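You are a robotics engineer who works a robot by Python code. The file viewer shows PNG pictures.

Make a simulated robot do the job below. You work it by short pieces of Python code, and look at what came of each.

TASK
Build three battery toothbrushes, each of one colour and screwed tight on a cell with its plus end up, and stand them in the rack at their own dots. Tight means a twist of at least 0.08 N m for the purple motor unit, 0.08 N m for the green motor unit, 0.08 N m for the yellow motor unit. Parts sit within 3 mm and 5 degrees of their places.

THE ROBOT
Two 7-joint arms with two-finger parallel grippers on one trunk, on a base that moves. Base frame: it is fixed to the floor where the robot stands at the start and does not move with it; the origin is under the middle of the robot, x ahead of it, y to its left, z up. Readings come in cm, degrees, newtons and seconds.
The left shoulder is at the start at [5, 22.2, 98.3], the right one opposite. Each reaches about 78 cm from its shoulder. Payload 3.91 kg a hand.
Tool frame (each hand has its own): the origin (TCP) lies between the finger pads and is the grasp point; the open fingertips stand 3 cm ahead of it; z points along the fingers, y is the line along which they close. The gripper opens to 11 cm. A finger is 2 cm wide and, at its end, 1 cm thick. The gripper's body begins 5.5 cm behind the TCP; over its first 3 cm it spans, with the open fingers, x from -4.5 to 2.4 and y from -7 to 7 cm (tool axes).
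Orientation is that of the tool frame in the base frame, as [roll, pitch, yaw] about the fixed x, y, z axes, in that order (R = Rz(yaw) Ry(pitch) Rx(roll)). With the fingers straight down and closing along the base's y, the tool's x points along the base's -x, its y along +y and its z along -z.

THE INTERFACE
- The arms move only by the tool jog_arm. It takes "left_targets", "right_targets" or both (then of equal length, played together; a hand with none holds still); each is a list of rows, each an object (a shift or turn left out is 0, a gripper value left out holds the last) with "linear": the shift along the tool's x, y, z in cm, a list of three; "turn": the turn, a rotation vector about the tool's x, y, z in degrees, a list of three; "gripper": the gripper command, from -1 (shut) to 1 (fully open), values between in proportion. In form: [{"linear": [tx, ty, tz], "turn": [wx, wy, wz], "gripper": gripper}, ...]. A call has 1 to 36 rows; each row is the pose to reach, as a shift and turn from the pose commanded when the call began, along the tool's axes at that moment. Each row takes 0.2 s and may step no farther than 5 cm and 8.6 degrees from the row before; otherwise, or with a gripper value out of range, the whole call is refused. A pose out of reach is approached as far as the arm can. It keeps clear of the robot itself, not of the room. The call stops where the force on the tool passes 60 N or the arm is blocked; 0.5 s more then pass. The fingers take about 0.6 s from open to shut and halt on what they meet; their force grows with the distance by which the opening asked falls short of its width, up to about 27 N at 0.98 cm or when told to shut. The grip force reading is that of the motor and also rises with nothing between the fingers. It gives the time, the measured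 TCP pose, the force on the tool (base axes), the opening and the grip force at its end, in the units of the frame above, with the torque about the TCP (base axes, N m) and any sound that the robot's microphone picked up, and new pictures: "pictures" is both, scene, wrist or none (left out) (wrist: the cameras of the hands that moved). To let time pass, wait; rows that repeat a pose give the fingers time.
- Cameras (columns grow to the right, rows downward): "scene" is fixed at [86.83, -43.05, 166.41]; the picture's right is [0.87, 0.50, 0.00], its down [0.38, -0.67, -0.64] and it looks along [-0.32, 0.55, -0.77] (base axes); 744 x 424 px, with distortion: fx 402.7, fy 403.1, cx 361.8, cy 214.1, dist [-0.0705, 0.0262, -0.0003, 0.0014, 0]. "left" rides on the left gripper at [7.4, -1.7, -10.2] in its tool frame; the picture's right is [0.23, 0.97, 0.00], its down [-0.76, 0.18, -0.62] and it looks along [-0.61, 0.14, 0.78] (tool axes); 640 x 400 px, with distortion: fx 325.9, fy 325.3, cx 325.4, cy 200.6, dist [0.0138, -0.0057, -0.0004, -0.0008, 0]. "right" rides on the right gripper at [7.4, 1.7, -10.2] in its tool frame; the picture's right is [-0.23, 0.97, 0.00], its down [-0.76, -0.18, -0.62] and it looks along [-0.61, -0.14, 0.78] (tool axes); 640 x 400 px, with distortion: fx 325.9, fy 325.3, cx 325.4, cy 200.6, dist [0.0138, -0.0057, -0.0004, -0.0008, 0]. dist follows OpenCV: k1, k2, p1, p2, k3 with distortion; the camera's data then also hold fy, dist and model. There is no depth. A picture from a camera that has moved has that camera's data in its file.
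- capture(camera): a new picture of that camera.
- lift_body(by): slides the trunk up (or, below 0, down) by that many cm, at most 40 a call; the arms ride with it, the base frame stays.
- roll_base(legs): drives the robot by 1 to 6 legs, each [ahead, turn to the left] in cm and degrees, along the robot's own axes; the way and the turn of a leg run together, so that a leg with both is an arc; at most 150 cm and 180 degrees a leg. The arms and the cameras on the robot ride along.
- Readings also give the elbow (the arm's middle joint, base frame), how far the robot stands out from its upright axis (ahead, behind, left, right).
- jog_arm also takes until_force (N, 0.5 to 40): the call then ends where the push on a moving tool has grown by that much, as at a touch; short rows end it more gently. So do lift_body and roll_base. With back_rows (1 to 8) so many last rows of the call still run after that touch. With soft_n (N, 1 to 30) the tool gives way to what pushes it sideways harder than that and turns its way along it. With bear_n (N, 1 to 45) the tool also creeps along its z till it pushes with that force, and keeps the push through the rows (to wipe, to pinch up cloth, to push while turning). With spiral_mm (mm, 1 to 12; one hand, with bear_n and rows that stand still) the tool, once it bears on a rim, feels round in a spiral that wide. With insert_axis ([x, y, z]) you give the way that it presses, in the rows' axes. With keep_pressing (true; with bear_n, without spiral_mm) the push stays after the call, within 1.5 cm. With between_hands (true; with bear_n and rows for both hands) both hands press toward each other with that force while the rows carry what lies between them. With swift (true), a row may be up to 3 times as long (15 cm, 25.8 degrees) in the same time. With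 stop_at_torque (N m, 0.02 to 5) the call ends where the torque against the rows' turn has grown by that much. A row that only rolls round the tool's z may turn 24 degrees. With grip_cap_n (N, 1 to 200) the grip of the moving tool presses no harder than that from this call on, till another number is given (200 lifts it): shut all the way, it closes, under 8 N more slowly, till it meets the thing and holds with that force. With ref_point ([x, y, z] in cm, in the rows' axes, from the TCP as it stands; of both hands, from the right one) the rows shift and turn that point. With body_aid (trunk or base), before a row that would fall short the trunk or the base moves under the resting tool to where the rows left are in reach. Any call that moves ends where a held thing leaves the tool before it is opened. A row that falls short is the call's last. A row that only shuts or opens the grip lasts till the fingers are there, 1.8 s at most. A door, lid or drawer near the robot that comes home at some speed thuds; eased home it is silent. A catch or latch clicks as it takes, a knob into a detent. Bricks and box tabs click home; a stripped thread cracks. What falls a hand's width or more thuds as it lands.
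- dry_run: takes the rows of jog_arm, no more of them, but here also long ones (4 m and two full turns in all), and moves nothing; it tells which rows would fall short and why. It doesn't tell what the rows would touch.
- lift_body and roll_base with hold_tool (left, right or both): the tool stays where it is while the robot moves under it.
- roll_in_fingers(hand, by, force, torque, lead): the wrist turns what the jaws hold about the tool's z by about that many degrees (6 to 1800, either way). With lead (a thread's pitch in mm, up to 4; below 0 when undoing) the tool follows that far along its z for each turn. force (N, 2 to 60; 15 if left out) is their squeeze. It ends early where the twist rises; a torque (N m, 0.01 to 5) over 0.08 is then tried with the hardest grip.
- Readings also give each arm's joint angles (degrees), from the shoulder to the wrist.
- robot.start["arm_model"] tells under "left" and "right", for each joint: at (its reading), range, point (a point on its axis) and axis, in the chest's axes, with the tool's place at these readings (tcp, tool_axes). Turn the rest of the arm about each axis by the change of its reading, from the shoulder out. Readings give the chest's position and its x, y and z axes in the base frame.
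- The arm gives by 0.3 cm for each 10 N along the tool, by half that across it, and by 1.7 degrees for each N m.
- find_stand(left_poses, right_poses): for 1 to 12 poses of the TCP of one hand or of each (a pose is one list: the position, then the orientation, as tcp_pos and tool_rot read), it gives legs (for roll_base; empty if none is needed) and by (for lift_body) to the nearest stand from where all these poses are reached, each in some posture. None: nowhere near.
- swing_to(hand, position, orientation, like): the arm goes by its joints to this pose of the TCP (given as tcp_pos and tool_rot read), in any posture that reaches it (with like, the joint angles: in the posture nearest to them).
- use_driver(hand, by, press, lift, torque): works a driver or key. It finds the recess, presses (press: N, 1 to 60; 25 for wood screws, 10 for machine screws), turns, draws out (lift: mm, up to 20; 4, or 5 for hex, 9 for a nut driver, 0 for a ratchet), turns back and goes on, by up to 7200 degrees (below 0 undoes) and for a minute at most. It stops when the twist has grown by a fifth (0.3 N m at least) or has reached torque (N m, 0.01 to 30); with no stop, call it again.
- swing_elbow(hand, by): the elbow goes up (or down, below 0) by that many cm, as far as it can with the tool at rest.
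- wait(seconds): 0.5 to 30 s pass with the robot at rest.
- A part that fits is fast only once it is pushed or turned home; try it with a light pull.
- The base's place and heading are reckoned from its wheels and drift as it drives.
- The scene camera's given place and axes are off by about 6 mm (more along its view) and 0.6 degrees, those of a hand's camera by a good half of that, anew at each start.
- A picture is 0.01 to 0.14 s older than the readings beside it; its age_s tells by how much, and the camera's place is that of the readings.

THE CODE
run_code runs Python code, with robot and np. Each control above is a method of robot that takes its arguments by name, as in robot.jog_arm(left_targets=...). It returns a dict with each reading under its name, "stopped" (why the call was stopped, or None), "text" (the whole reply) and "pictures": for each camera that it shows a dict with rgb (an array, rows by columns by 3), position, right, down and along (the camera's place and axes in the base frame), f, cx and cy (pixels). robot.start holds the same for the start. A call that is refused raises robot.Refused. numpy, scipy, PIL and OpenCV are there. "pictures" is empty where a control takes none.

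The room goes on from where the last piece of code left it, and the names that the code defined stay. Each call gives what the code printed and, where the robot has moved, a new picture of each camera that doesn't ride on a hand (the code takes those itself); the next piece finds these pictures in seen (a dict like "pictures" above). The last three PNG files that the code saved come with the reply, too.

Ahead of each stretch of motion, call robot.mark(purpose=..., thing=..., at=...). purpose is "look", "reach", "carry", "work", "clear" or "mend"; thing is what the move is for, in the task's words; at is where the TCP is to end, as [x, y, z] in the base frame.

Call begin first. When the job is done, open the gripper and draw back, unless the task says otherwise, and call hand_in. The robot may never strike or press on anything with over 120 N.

Request:
begin()

```text
The code runs in /workdir/runs/start0.
clock: 0.0
left_tcp_pos: [32.58, 23.85, 114.0]
left_tool_rot: [-179.9, 0.1, -179.9]
left_ft_force: [0.7, 0.1, 0.3]
left_moment: [0.0, 0.01, -0.04]
left_gripper_width: 10.97
left_grip_force: 0.1
left_joint angles: [-10.6, 142.0, 47.9, 89.6, -35.1, 109.3, -142.0]
left_elbow: [10.68, 39.43, 121.72]
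right_tcp_pos: [34.18, 0.16, 119.27]
right_tool_rot: [180.0, 0.0, 179.9]
right_ft_force: [0.2, -0.7, -0.5]
right_moment: [0.02, -0.02, -0.02]
right_gripper_width: 11.01
right_grip_force: 0.2
right_joint angles: [152.3, 0.3, -107.7, 52.8, -29.4, 115.2, -123.4]
right_elbow: [19.27, -20.47, 124.49]
trunk travel left (down, up): [-22.5, 25.7]
robot x, y, heading: [-0.27, 0.05, 0.1]
stands out: [38.9, 29.3, 46.9, 29.3]
chest position: [0.02, 0.08, 98.34]
chest axes: [[1.0, 0.0, 0.0], [0.0, 1.0, 0.0], [0.0, 0.0, 1.0]]
at 0 s; pictures: scene
```

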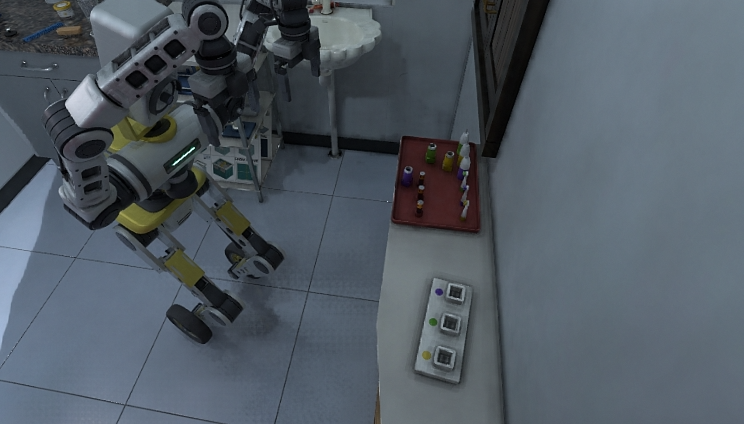

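```python
import numpy as np, cv2, json
from PIL import Image
s=robot.start
print(s.keys())
for k,v in s.items():
    if k not in('pictures','text'): print(k, v)
p=s['pictures']['scene']
print({k:v for k,v in p.items() if k!='rgb'})
im=p['rgb']
Image.fromarray(im[120:250,370:500]).resize((1170,1170),Image.LANCZOS).save('a.png')
Image.fromarray(im[260:400,380:510]).resize((910,980),Image.LANCZOS).save('b.png')
Image.fromarray(im).resize((1488,848),Image.LANCZOS).save('c.png')
```

```text
dict_keys(['stopped', 'text', 'clock', 'left_tcp_pos', 'left_tool_rot', 'left_ft_force', 'left_moment', 'left_gripper_width', 'left_grip_force', 'left_joint angles', 'left_elbow', 'right_tcp_pos', 'right_tool_rot', 'right_ft_force', 'right_moment', 'right_gripper_width', 'right_grip_force', 'right_joint angles', 'right_elbow', 'trunk travel left (down, up)', 'robot x, y, heading', 'stands out', 'chest position', 'chest axes', 'pictures', 'arm_model'])
stopped None
clock 0.0
left_tcp_pos [32.58, 23.85, 114.0]
left_tool_rot [-179.9, 0.1, -179.9]
left_ft_force [0.7, 0.1, 0.3]
left_moment [0.0, 0.01, -0.04]
left_gripper_width 10.97
left_grip_force 0.1
left_joint angles [-10.6, 142.0, 47.9, 89.6, -35.1, 109.3, -142.0]
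left_elbow [10.68, 39.43, 121.72]
right_tcp_pos [34.18, 0.16, 119.27]
right_tool_rot [180.0, 0.0, 179.9]
right_ft_force [0.2, -0.7, -0.5]
right_moment [0.02, -0.02, -0.02]
right_gripper_width 11.01
right_grip_force 0.2
right_joint angles [152.3, 0.3, -107.7, 52.8, -29.4, 115.2, -123.4]
right_elbow [19.27, -20.47, 124.49]
trunk travel left (down, up) [-22.5, 25.7]
robot x, y, heading [-0.27, 0.05, 0.1]
stands out [38.9, 29.3, 46.9, 29.3]
chest position [0.02, 0.08, 98.34]
chest axes [[1.0, 0.0, 0.0], [0.0, 1.0, 0.0], [0.0, 0.0, 1.0]]
arm_model {'left': {'at': [-10.63, 142.02, 47.91, 89.61, -35.11, 109.26, -141.98], 'range': [[-66.0, 170.0], [-23.0, 147.0], [-147.0, 147.0], [2.0, 144.0], [-164.0, 164.0], [-115.0, 115.0], [-172.0, 172.0]], 'point': [[5.0, 15.78, 0.0], [5.0, 22.22, 0.0], [6.3, 27.72, 6.92], [10.81, 39.37, 23.7], [17.95, 35.26, 28.3], [32.52, 23.89, 34.77], [32.53, 23.89, 29.27]], 'axis': [[0.0, -1.0, 0.0], [0.9828, 0.0, -0.1844], [-0.1454, -0.6154, -0.7747], [0.6533, 0.5283, -0.5423], [-0.744, 0.5807, -0.3305], [0.6151, 0.7885, 0.0006], [-0.001, 0.0, 1.0]], 'slides': [False, False, False, False, False, False, False], 'tcp': [32.54, 23.88, 15.77], 'tool_axes': [[-1.0, -0.0011, -0.001], [-0.0011, 1.0, 0.0], [0.001, 0.0, -1.0]]}, 'right': {'at': [152.27, 0.29, -107.74, 52.78, -29.41, 115.16, -123.36], 'range': [[-66.0, 170.0], [-23.0, 147.0], [-147.0, 147.0], [2.0, 144.0], [-164.0, 164.0], [-115.0, 115.0], [-172.0, 172.0]], 'point': [[5.0, -15.78, 0.0], [5.0, -22.22, 0.0], [9.15, -22.27, 7.9], [19.39, -20.47, 26.07], [24.39, -14.67, 31.57], [34.15, 0.13, 39.91], [34.15, 0.13, 34.41]], 'axis': [[0.0, -1.0, 0.0], [0.8852, 0.0, -0.4653], [0.4653, -0.005, 0.8851], [-0.8423, 0.3047, 0.4445], [0.498, 0.7554, 0.4259], [-0.8349, 0.5504, 0.0002], [0.0003, 0.0008, -1.0]],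 'slides': [False, False, False, False, False, False, False], 'tcp': [34.15, 0.14, 20.91], 'tool_axes': [[-1.0, 0.0005, -0.0003], [0.0005, 1.0, 0.0008], [0.0003, 0.0008, -1.0]]}}
{'position': array([ 86.83, -43.05, 166.41]), 'right': array([0.868 , 0.4966, 0.    ]), 'down': array([ 0.3824, -0.6684, -0.638 ]), 'along': array([-0.3168,  0.5537, -0.7701]), 'f': 402.7, 'cx': 361.8, 'cy': 214.1, 'fy': 403.1, 'dist': array([-0.0705,  0.0262, -0.0003,  0.0014,  0.    ]), 'model': 'radial', 'age_s': 0.117}
at 0 s; pictures: a.png, b.png, c.png
```

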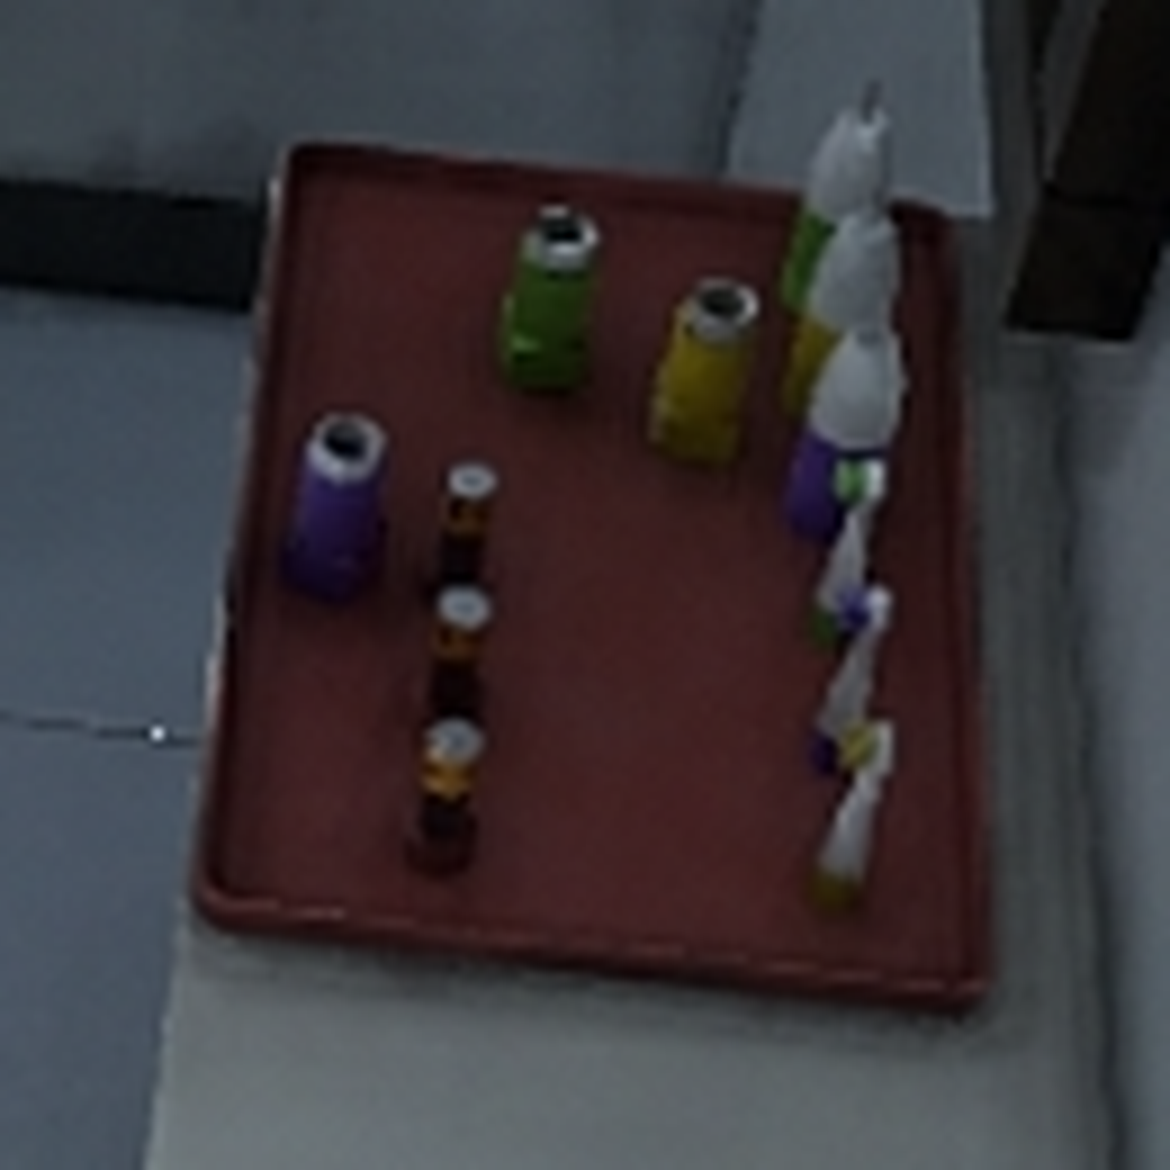

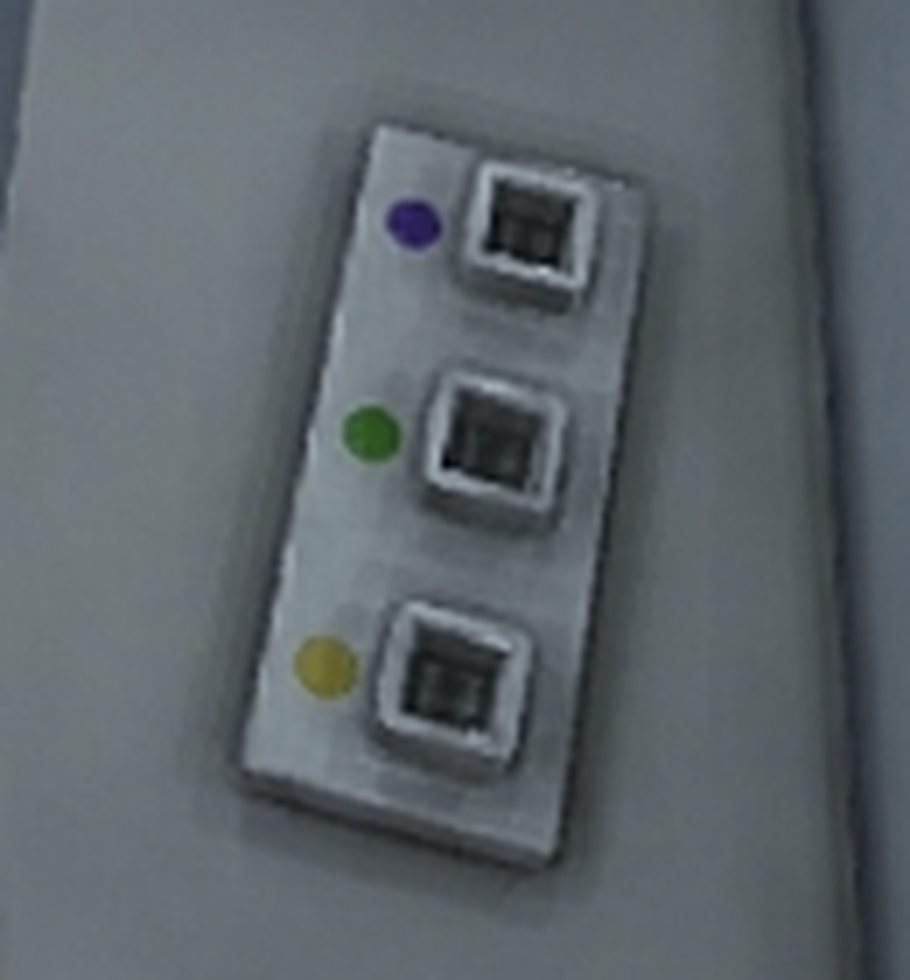

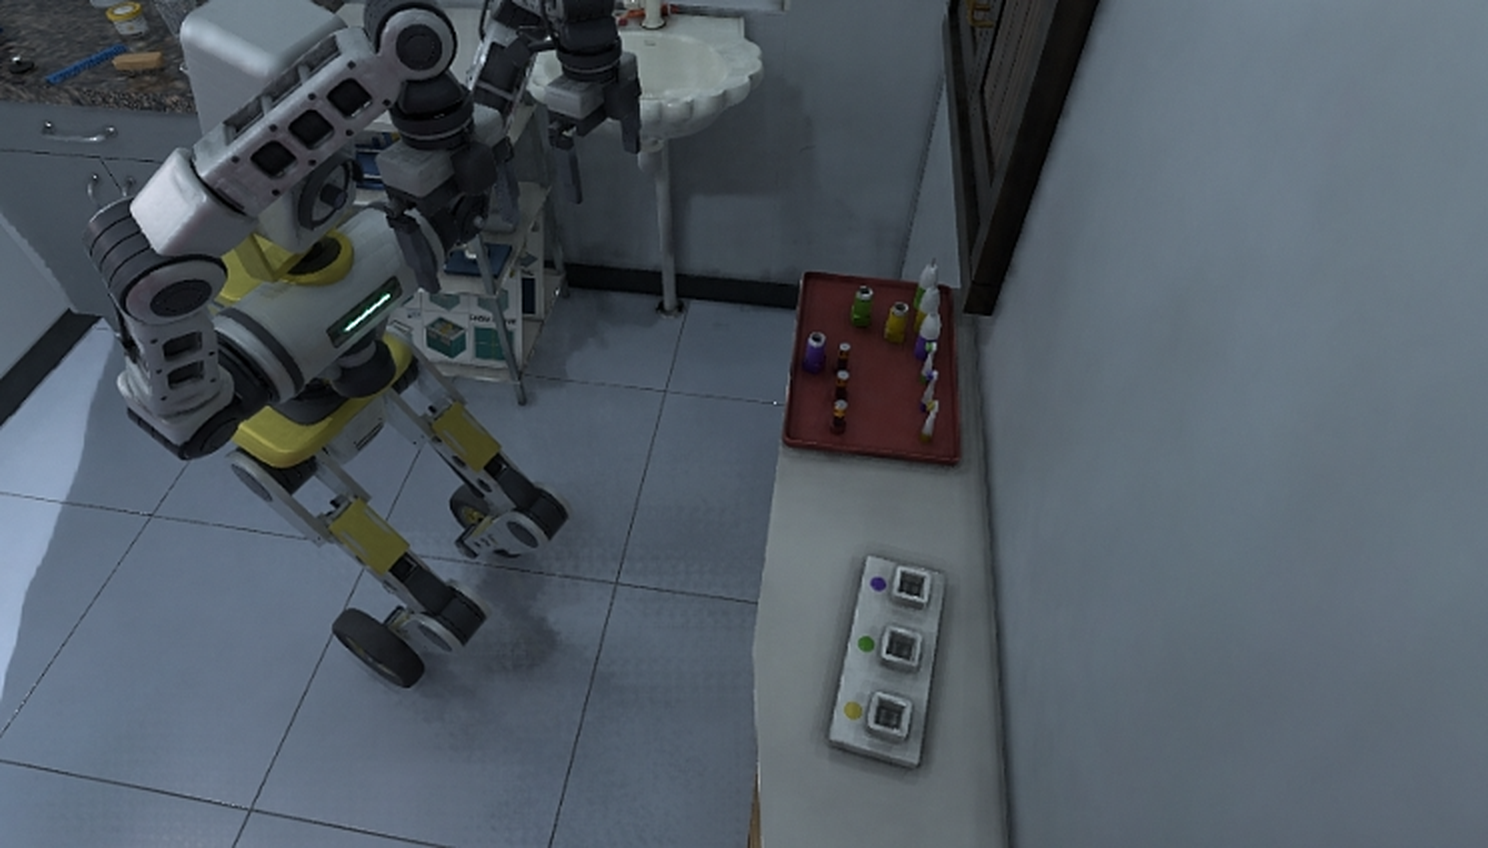

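```python
from scipy.spatial.transform import Rotation as Rot
def cap(c):
    r=robot.capture(camera=c)
    return r['pictures'][c]
def ray(p,u,v):
    K=np.array([[p['f'],0,p['cx']],[0,p.get('fy',p['f']),p['cy']],[0,0,1]])
    x,y=cv2.undistortPoints(np.array([[[u,v]]],float),K,np.array(p['dist'],float))[0,0]
    d=x*np.array(p['right'])+y*np.array(p['down'])+np.array(p['along'])
    return np.array(p['position'],float),d/np.linalg.norm(d)
def atz(p,u,v,z):
    o,d=ray(p,u,v); return o+d*(z-o[2])/d[2]
def proj(p,P):
    P=np.atleast_2d(np.array(P,float))-p['position']
    Q=np.stack([P@p['right'],P@p['down'],P@p['along']],1)
    K=np.array([[p['f'],0,p['cx']],[0,p.get('fy',p['f']),p['cy']],[0,0,1]])
    return cv2.projectPoints(Q,np.zeros(3),np.zeros(3),K,np.array(p['dist'],float))[0][:,0]
def tri(obs):
    A=np.zeros((3,3));b=np.zeros(3)
    for p,u,v in obs:
        o,d=ray(p,u,v);M=np.eye(3)-np.outer(d,d);A+=M;b+=M@o
    X=np.linalg.solve(A,b)
    return X,[np.round(proj(p,X)[0]-[u,v],1) for p,u,v in obs]
S0=p
L0=cap('left');R0=cap('right')
Image.fromarray(L0['rgb']).resize((1280,800),Image.LANCZOS).save('a.png')
Image.fromarray(R0['rgb']).resize((1280,800),Image.LANCZOS).save('b.png')
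for z in (70,80,90):
    print(z,[np.round(atz(S0,u,v,z),1) for u,v in [(402,137),(392,221),(479,230),(477,144),(456,292),(444,358),(378,320),(497,320)]])
print({k:v for k,v in L0.items() if k!='rgb'})
```

```text
70 [array([41.7, 65.8, 70. ]), array([56.6, 28.5, 70. ]), array([81. , 38.4, 70. ]), array([67.2, 76.1, 70. ]), array([82.7, 15.2, 70. ]), array([86.8, -3.1, 70. ]), array([68.3, -2.2, 70. ]), array([95. , 12.8, 70. ])]
80 [array([46.4, 54.5, 80. ]), array([59.7, 21.1, 80. ]), array([81.6, 30. , 80. ]), array([69.3, 63.7, 80. ]), array([83.1,  9.2, 80. ]), array([86.8, -7.2, 80. ]), array([70.2, -6.5, 80. ]), array([94.1,  7. , 80. ])]
90 [array([51.1, 43.3, 90. ]), array([62.8, 13.6, 90. ]), array([82.2, 21.5, 90. ]), array([71.3, 51.4, 90. ]), array([83.6,  3.1, 90. ]), array([ 86.8, -11.4,  90. ]), array([ 72.1, -10.7,  90. ]), array([93.3,  1.2, 90. ])]
{'position': array([ 25.17,  22.31, 124.26]), 'right': array([-0.2277,  0.9737, -0.001 ]), 'down': array([0.7606, 0.1785, 0.6241]), 'along': array([ 0.6079,  0.1414, -0.7813]), 'f': 325.9, 'cx': 325.4, 'cy': 200.6, 'fy': 325.3, 'dist': array([ 0.0138, -0.0057, -0.0004, -0.0008,  0.    ]), 'model': 'radial', 'age_s': 0.108}
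at 0 s; pictures: a.png, b.png
```

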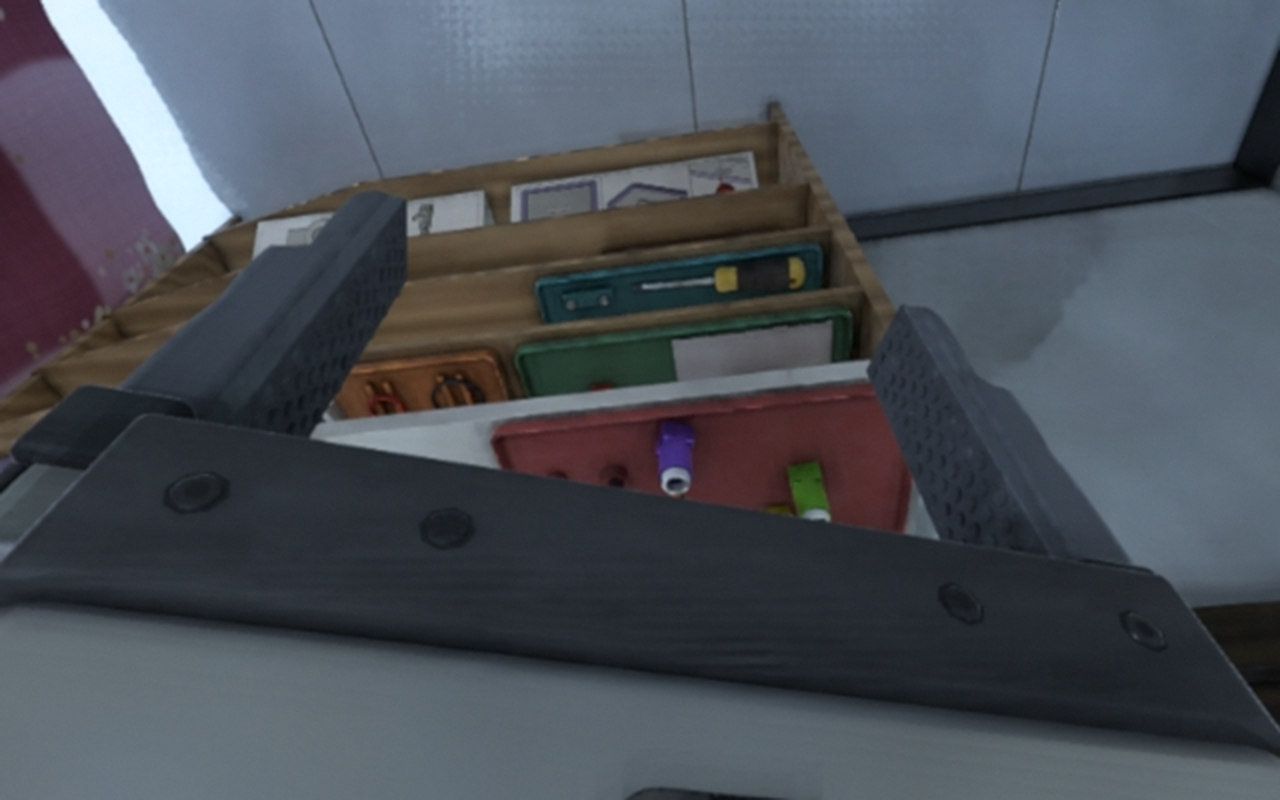

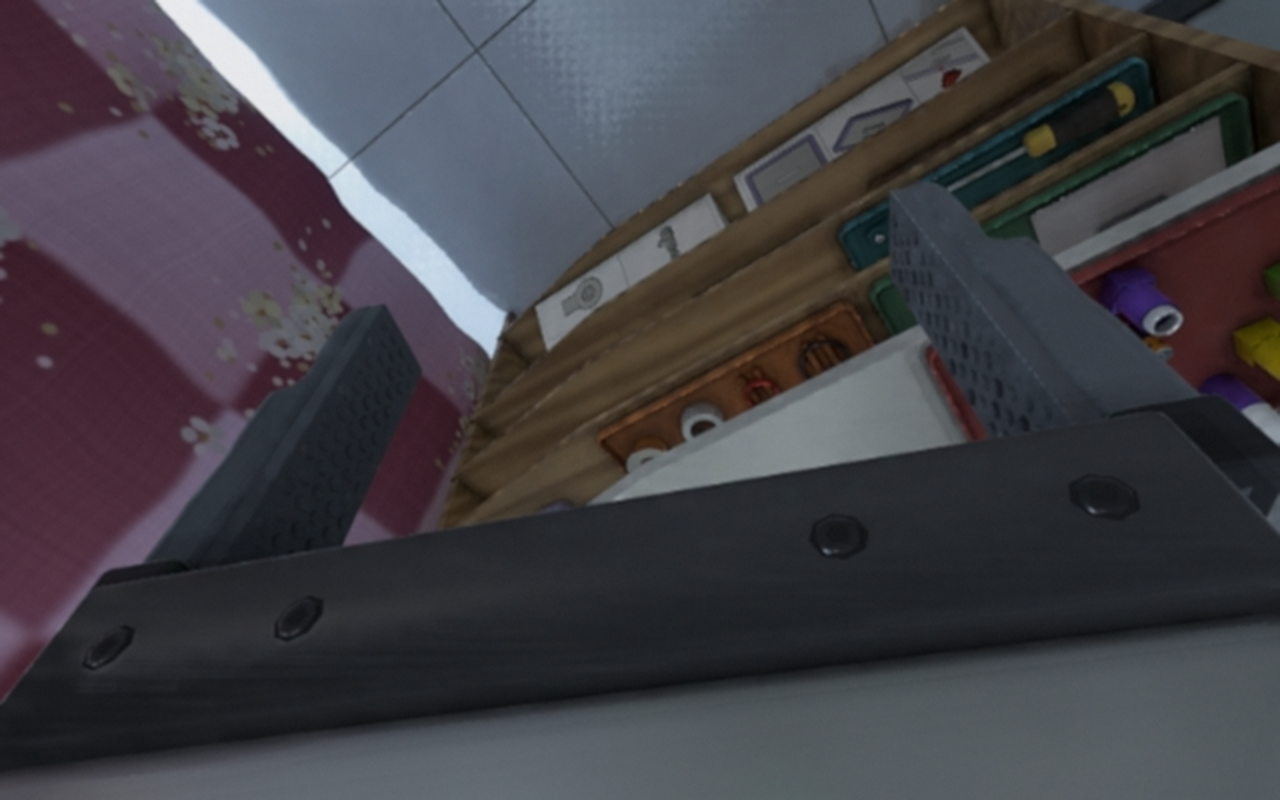

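```python
def sa(x,y): return (370+(x+.5)/9-.5,120+(y+.5)/9-.5)
def sb(x,y): return (380+(x+.5)/7-.5,260+(y+.5)/7-.5)
def h(x,y): return ((x+.5)/2-.5,(y+.5)/2-.5)
print('purple top',tri([(S0,*sa(347,440)),(L0,*h(676,485)),(R0,*h(1165,322))]))
print('tray corner near',tri([(S0,*sa(205,905)),(L0,*h(497,428)),(R0,*h(930,350))]))
def crop(p,x0,y0,x1,y1,k,name,gain=1.0):
    im=p['rgb'][y0:y1,x0:x1].astype(float)*gain
    Image.fromarray(np.clip(im,0,255).astype('uint8')).resize(((x1-x0)*k,(y1-y0)*k),Image.BICUBIC).save(name)
crop(L0,230,170,480,280,5,'a.png',1.3)
crop(R0,500,100,640,230,8,'b.png',1.5)
ims=[cap('scene')['rgb'].astype(float) for i in range(8)]
Sm=dict(S0);Sm['rgb']=np.mean(ims,0)
crop(Sm,395,125,480,230,12,'c.png',1.7)
```

```text
purple top (array([58.60402945, 31.69239322, 90.40874179]), [array([0.3, 0.3]), array([-1.8, -1.2]), array([ 3.2, -0.1])])
tray corner near (array([61.33098494, 17.6969078 , 84.85328297]), [array([0.4, 0.5]), array([-2.3, -0.1]), array([ 2.5, -1.2])])
at 0 s; pictures: a.png, b.png, c.png
```

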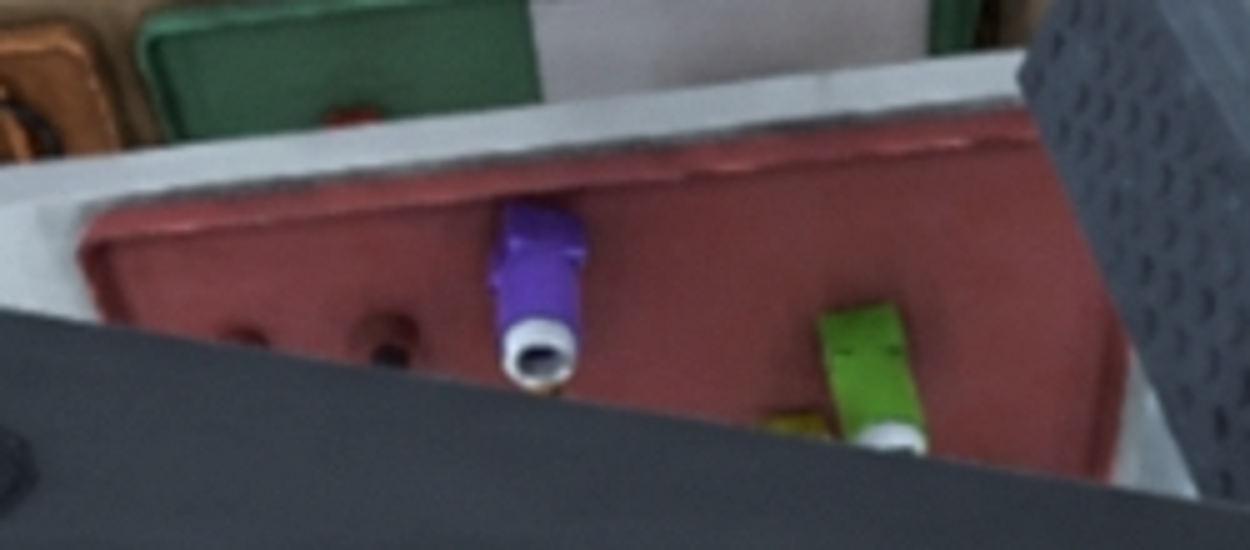

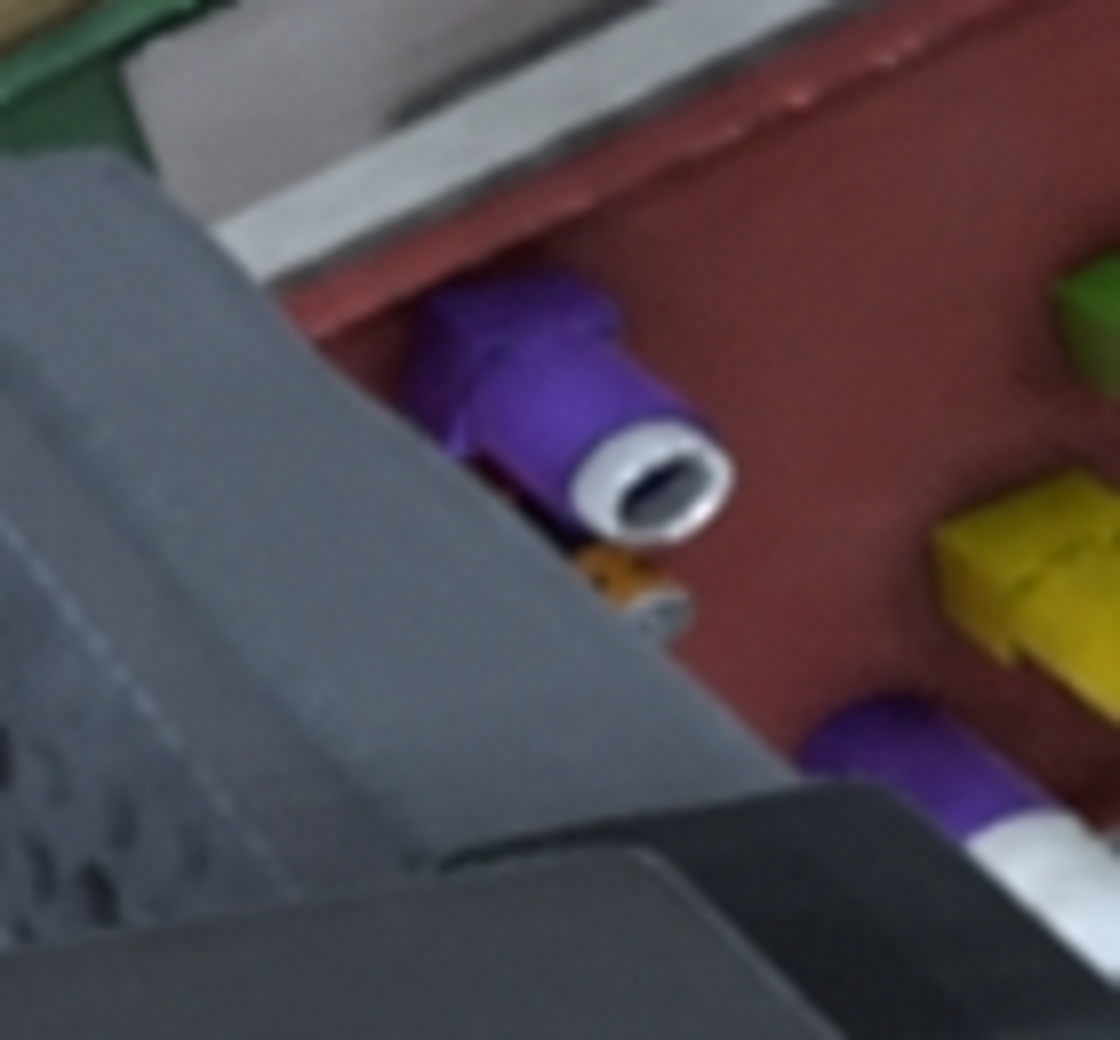

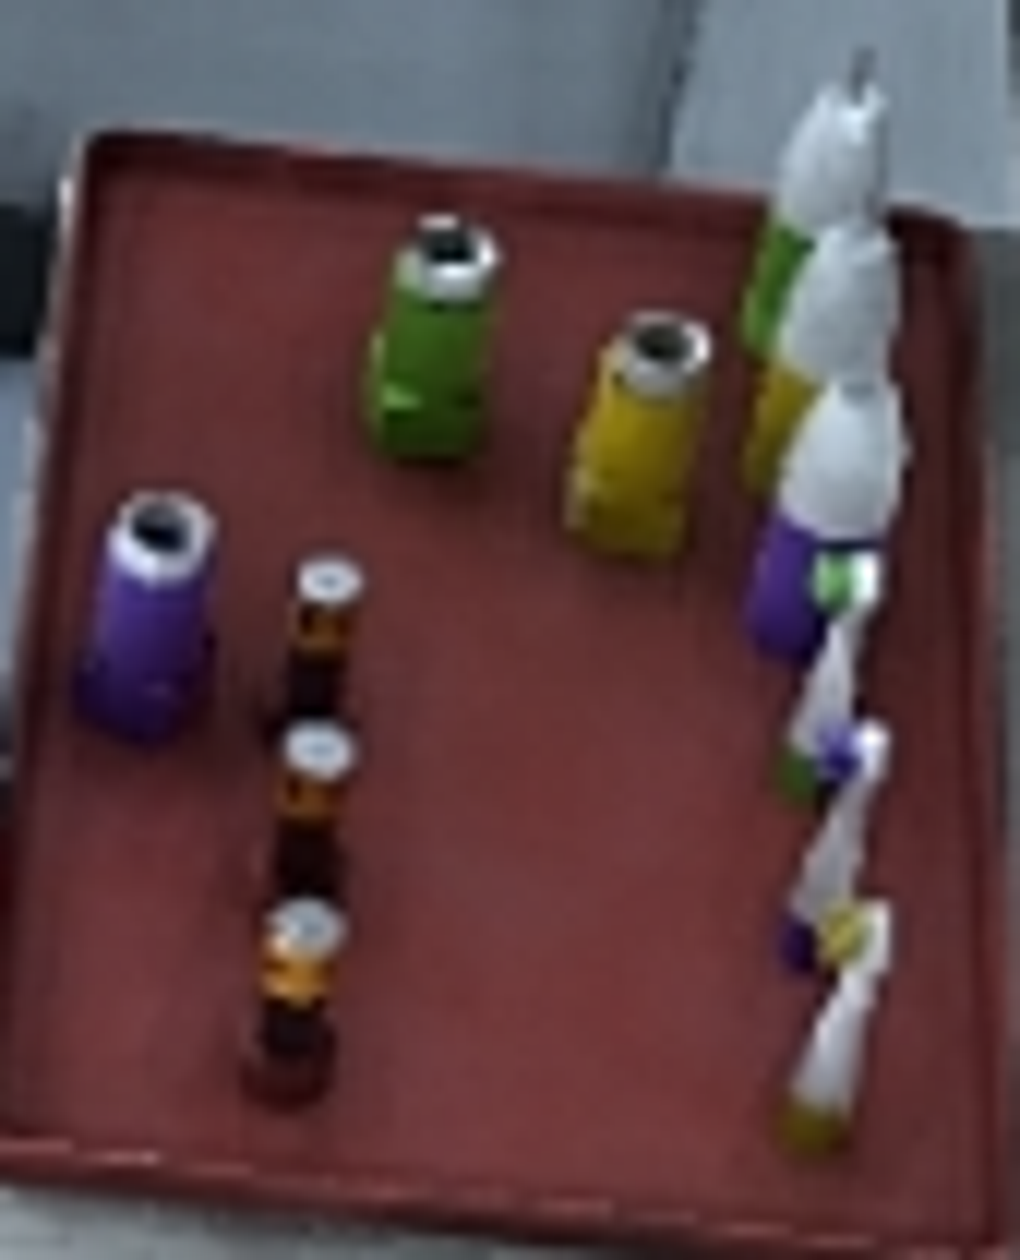

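```python
np.set_printoptions(precision=2,suppress=True,linewidth=150)
def sc(x,y): return (395+(x+.5)/12-.5,125+(y+.5)/12-.5)
def show(n,uv,z): print(n,atz(S0,*uv,z))
for n,xy in dict(hp=(160,528),hg=(452,250),hy=(662,343)).items(): show(n,sc(*xy),90.4)
for n,xy in dict(hp_b=(140,700),hg_b=(425,425),hy_b=(625,520)).items(): show(n,sc(*xy),84)
for n,xy in dict(c1=(330,580),c2=(318,750),c3=(306,928)).items(): show(n,sc(*xy),89.2)
show('c3b',sc(288,1075),84)
for n,xy in dict(mg=(785,330),my=(785,470),mp=(790,625),bg=(805,785),bp=(810,955),by=(815,1135)).items(): show(n,sc(*xy),84)
def height(bxy,uv):
    zs=np.arange(84,110,.05);P=np.array([[bxy[0],bxy[1],z] for z in zs]);e=np.linalg.norm(proj(S0,P)-uv,axis=1);return zs[e.argmin()],e.min()
print('head top',height(atz(S0,*sc(815,1135),84),sc(870,910)))
print('motor tip',height(atz(S0,*sc(785,330),84),sc(865,52)))
print('cell',height(atz(S0,*sc(288,1075),84),sc(306,928)))
for n,xy in dict(sp=(530,222),sg=(495,438),sy=(452,680)).items(): show(n,sb(*xy),86.5)
for n,xy in dict(r1=(375,127),r2=(645,185),r3=(555,850),r4=(243,765)).items(): show(n,sb(*xy),84.5)
for uv in [(400,140),(390,225),(377,320),(380,420),(490,200),(497,300),(505,420)]: show('edge',uv,83.5)
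for n,xy in dict(t1=(295,150),t2=(205,905),t3=(980,990),t4=(955,215)).items(): show(n,sa(*xy),84.9)
crop(Sm,400,0,600,200,6,'a.png',1.8)
crop(Sm,405,270,485,390,10,'b.png',1.4)
```

```text
hp [58.44 31.69 90.4 ]
hg [60.38 43.79 90.4 ]
hy [65.98 43.21 90.4 ]
hp_b [58.17 32.46 84.  ]
hg_b [60.21 44.63 84.  ]
hy_b [65.84 43.95 84.  ]
c1 [62.08 33.27 89.2 ]
c2 [64.04 28.27 89.2 ]
c3 [65.98 23.38 89.2 ]
c3b [66.03 23.69 84.  ]
mg [66.77 52.53 84.  ]
my [68.63 47.62 84.  ]
mp [70.68 42.55 84.  ]
bg [72.88 37.74 84.  ]
bp [74.86 32.81 84.  ]
by [76.84 27.9  84.  ]
head top (np.float64(91.34999999999958), np.float64(1.0876448492378077))
motor tip (np.float64(92.99999999999949), np.float64(1.0006228774741157))
cell (np.float64(88.89999999999972), np.float64(0.5708344699354538))
sp [83.2   5.35 86.5 ]
sg [85.01 -2.1  86.5 ]
sy [86.77 -9.66 86.5 ]
r1 [77.24  7.36 84.5 ]
r2 [85.93  9.73 84.5 ]
r3 [ 91.25 -11.96  84.5 ]
r4 [ 82.47 -14.12  84.5 ]
edge [48.11 48.95 83.5 ]
edge [60.96 17.01 83.5 ]
edge [70.66 -8.07 83.5 ]
edge [ 80.93 -25.83  83.5 ]
edge [81.03 38.59 83.5 ]
edge [92.28  9.77 83.5 ]
edge [101.77 -14.17  83.5 ]
t1 [48.59 49.4  84.9 ]
t2 [61.19 17.73 84.9 ]
t3 [81.76 25.92 84.9 ]
t4 [69.81 57.72 84.9 ]
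at 0 s; pictures: a.png, b.png
```

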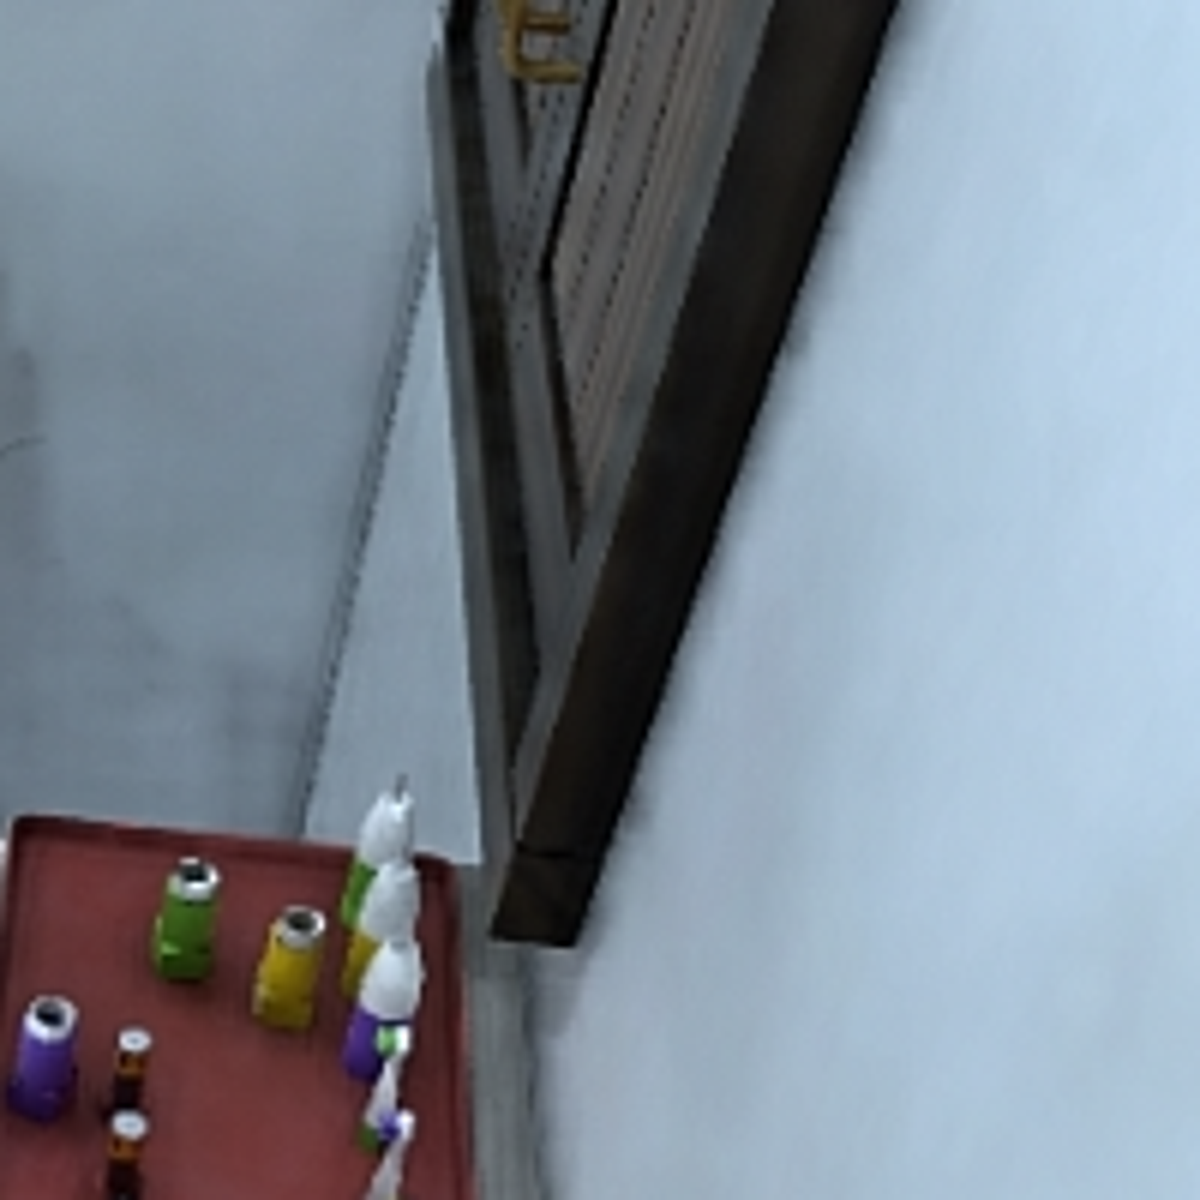

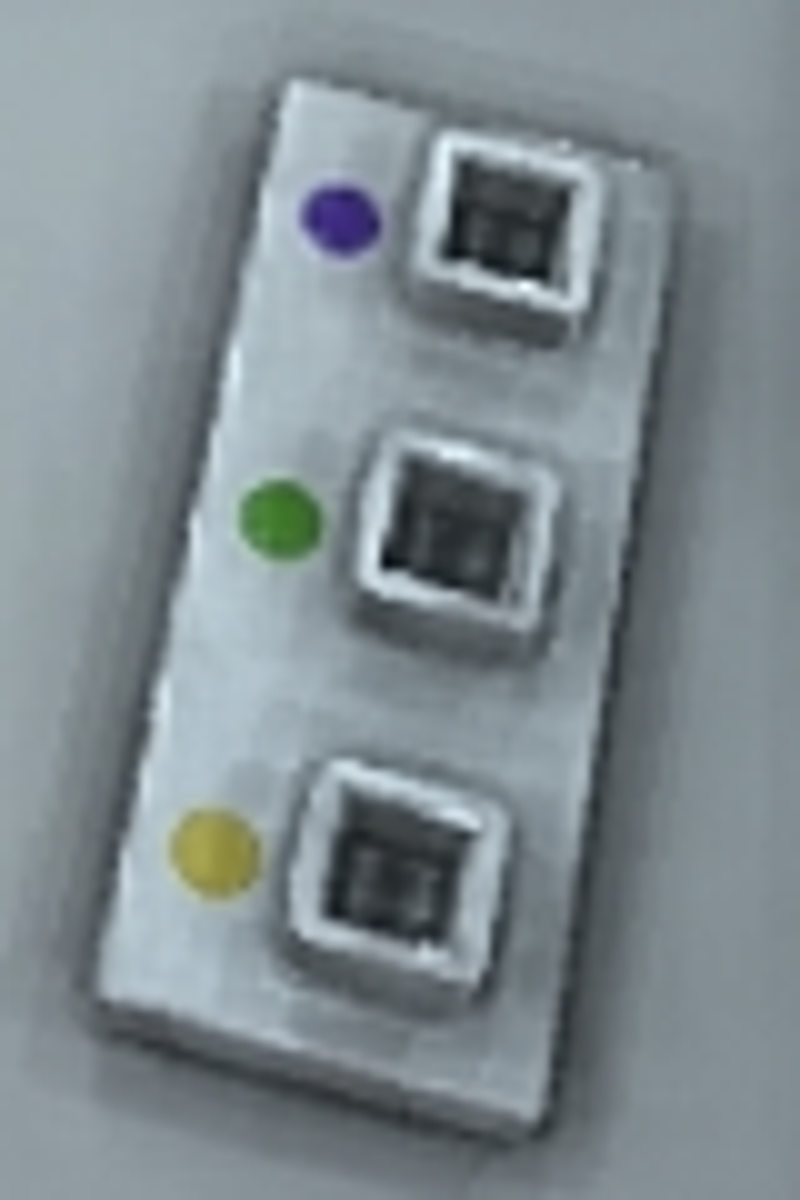

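```python
TH=np.radians(21.5);Nn=np.array([np.cos(TH),np.sin(TH),0]);Tt=np.array([-np.sin(TH),np.cos(TH),0]);Z=np.array([0,0,1.])
def toC(P): P=np.array(P,float);return np.array([P@Nn,P@Tt,P[2]])
def toB(c): return c[0]*Nn+c[1]*Tt+c[2]*Z
def atn(p,u,v,n):
    o,d=ray(p,u,v);return o+d*(n-o@Nn)/(d@Nn)
def att(p,u,v,t):
    o,d=ray(p,u,v);return o+d*(t-o@Tt)/(d@Tt)
f=lambda x,y:(400+(x+.5)/6-.5,(y+.5)/6-.5)
print('cam',toC(S0['position']))
for xy in [(575,945),(603,855),(897,0)]: print('wall edge',toC(atn(S0,*f(*xy),89.4)))
t0=toC(atn(S0,*f(575,945),89.4))[1]
for xy in [(492,940),(520,850),(770,0)]: print('front edge',toC(att(S0,*f(*xy),t0)))
for n,uv in dict(cartleg=(262,202),sinkleg=(335,153),wheelR=(190,335),wheelL=(240,275),skirt=(370,150)).items(): print(n,toC(atz(S0,*uv,0)))
crop(Sm,150,0,350,160,6,'a.png',1.8)
crop(Sm,130,150,330,360,5,'b.png',1.5)
crop(L0,0,0,640,400,2,'c.png',1.5)
```

```text
cam [ 65.01 -71.88 166.41]
wall edge [89.4  14.25 92.18]
wall edge [89.4  14.57 97.22]
wall edge [ 89.4   13.18 134.37]
front edge [85.69 14.25 91.97]
front edge [85.73 14.25 97.29]
front edge [ 85.69  14.25 133.66]
cartleg [-10.73  65.17   0.  ]
sinkleg [ 21.83 110.4    0.  ]
wheelR [-19.26 -14.04   0.  ]
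wheelL [-7.33 18.52  0.  ]
skirt [ 42.77 116.21   0.  ]
at 0 s; pictures: a.png, b.png, c.png
```

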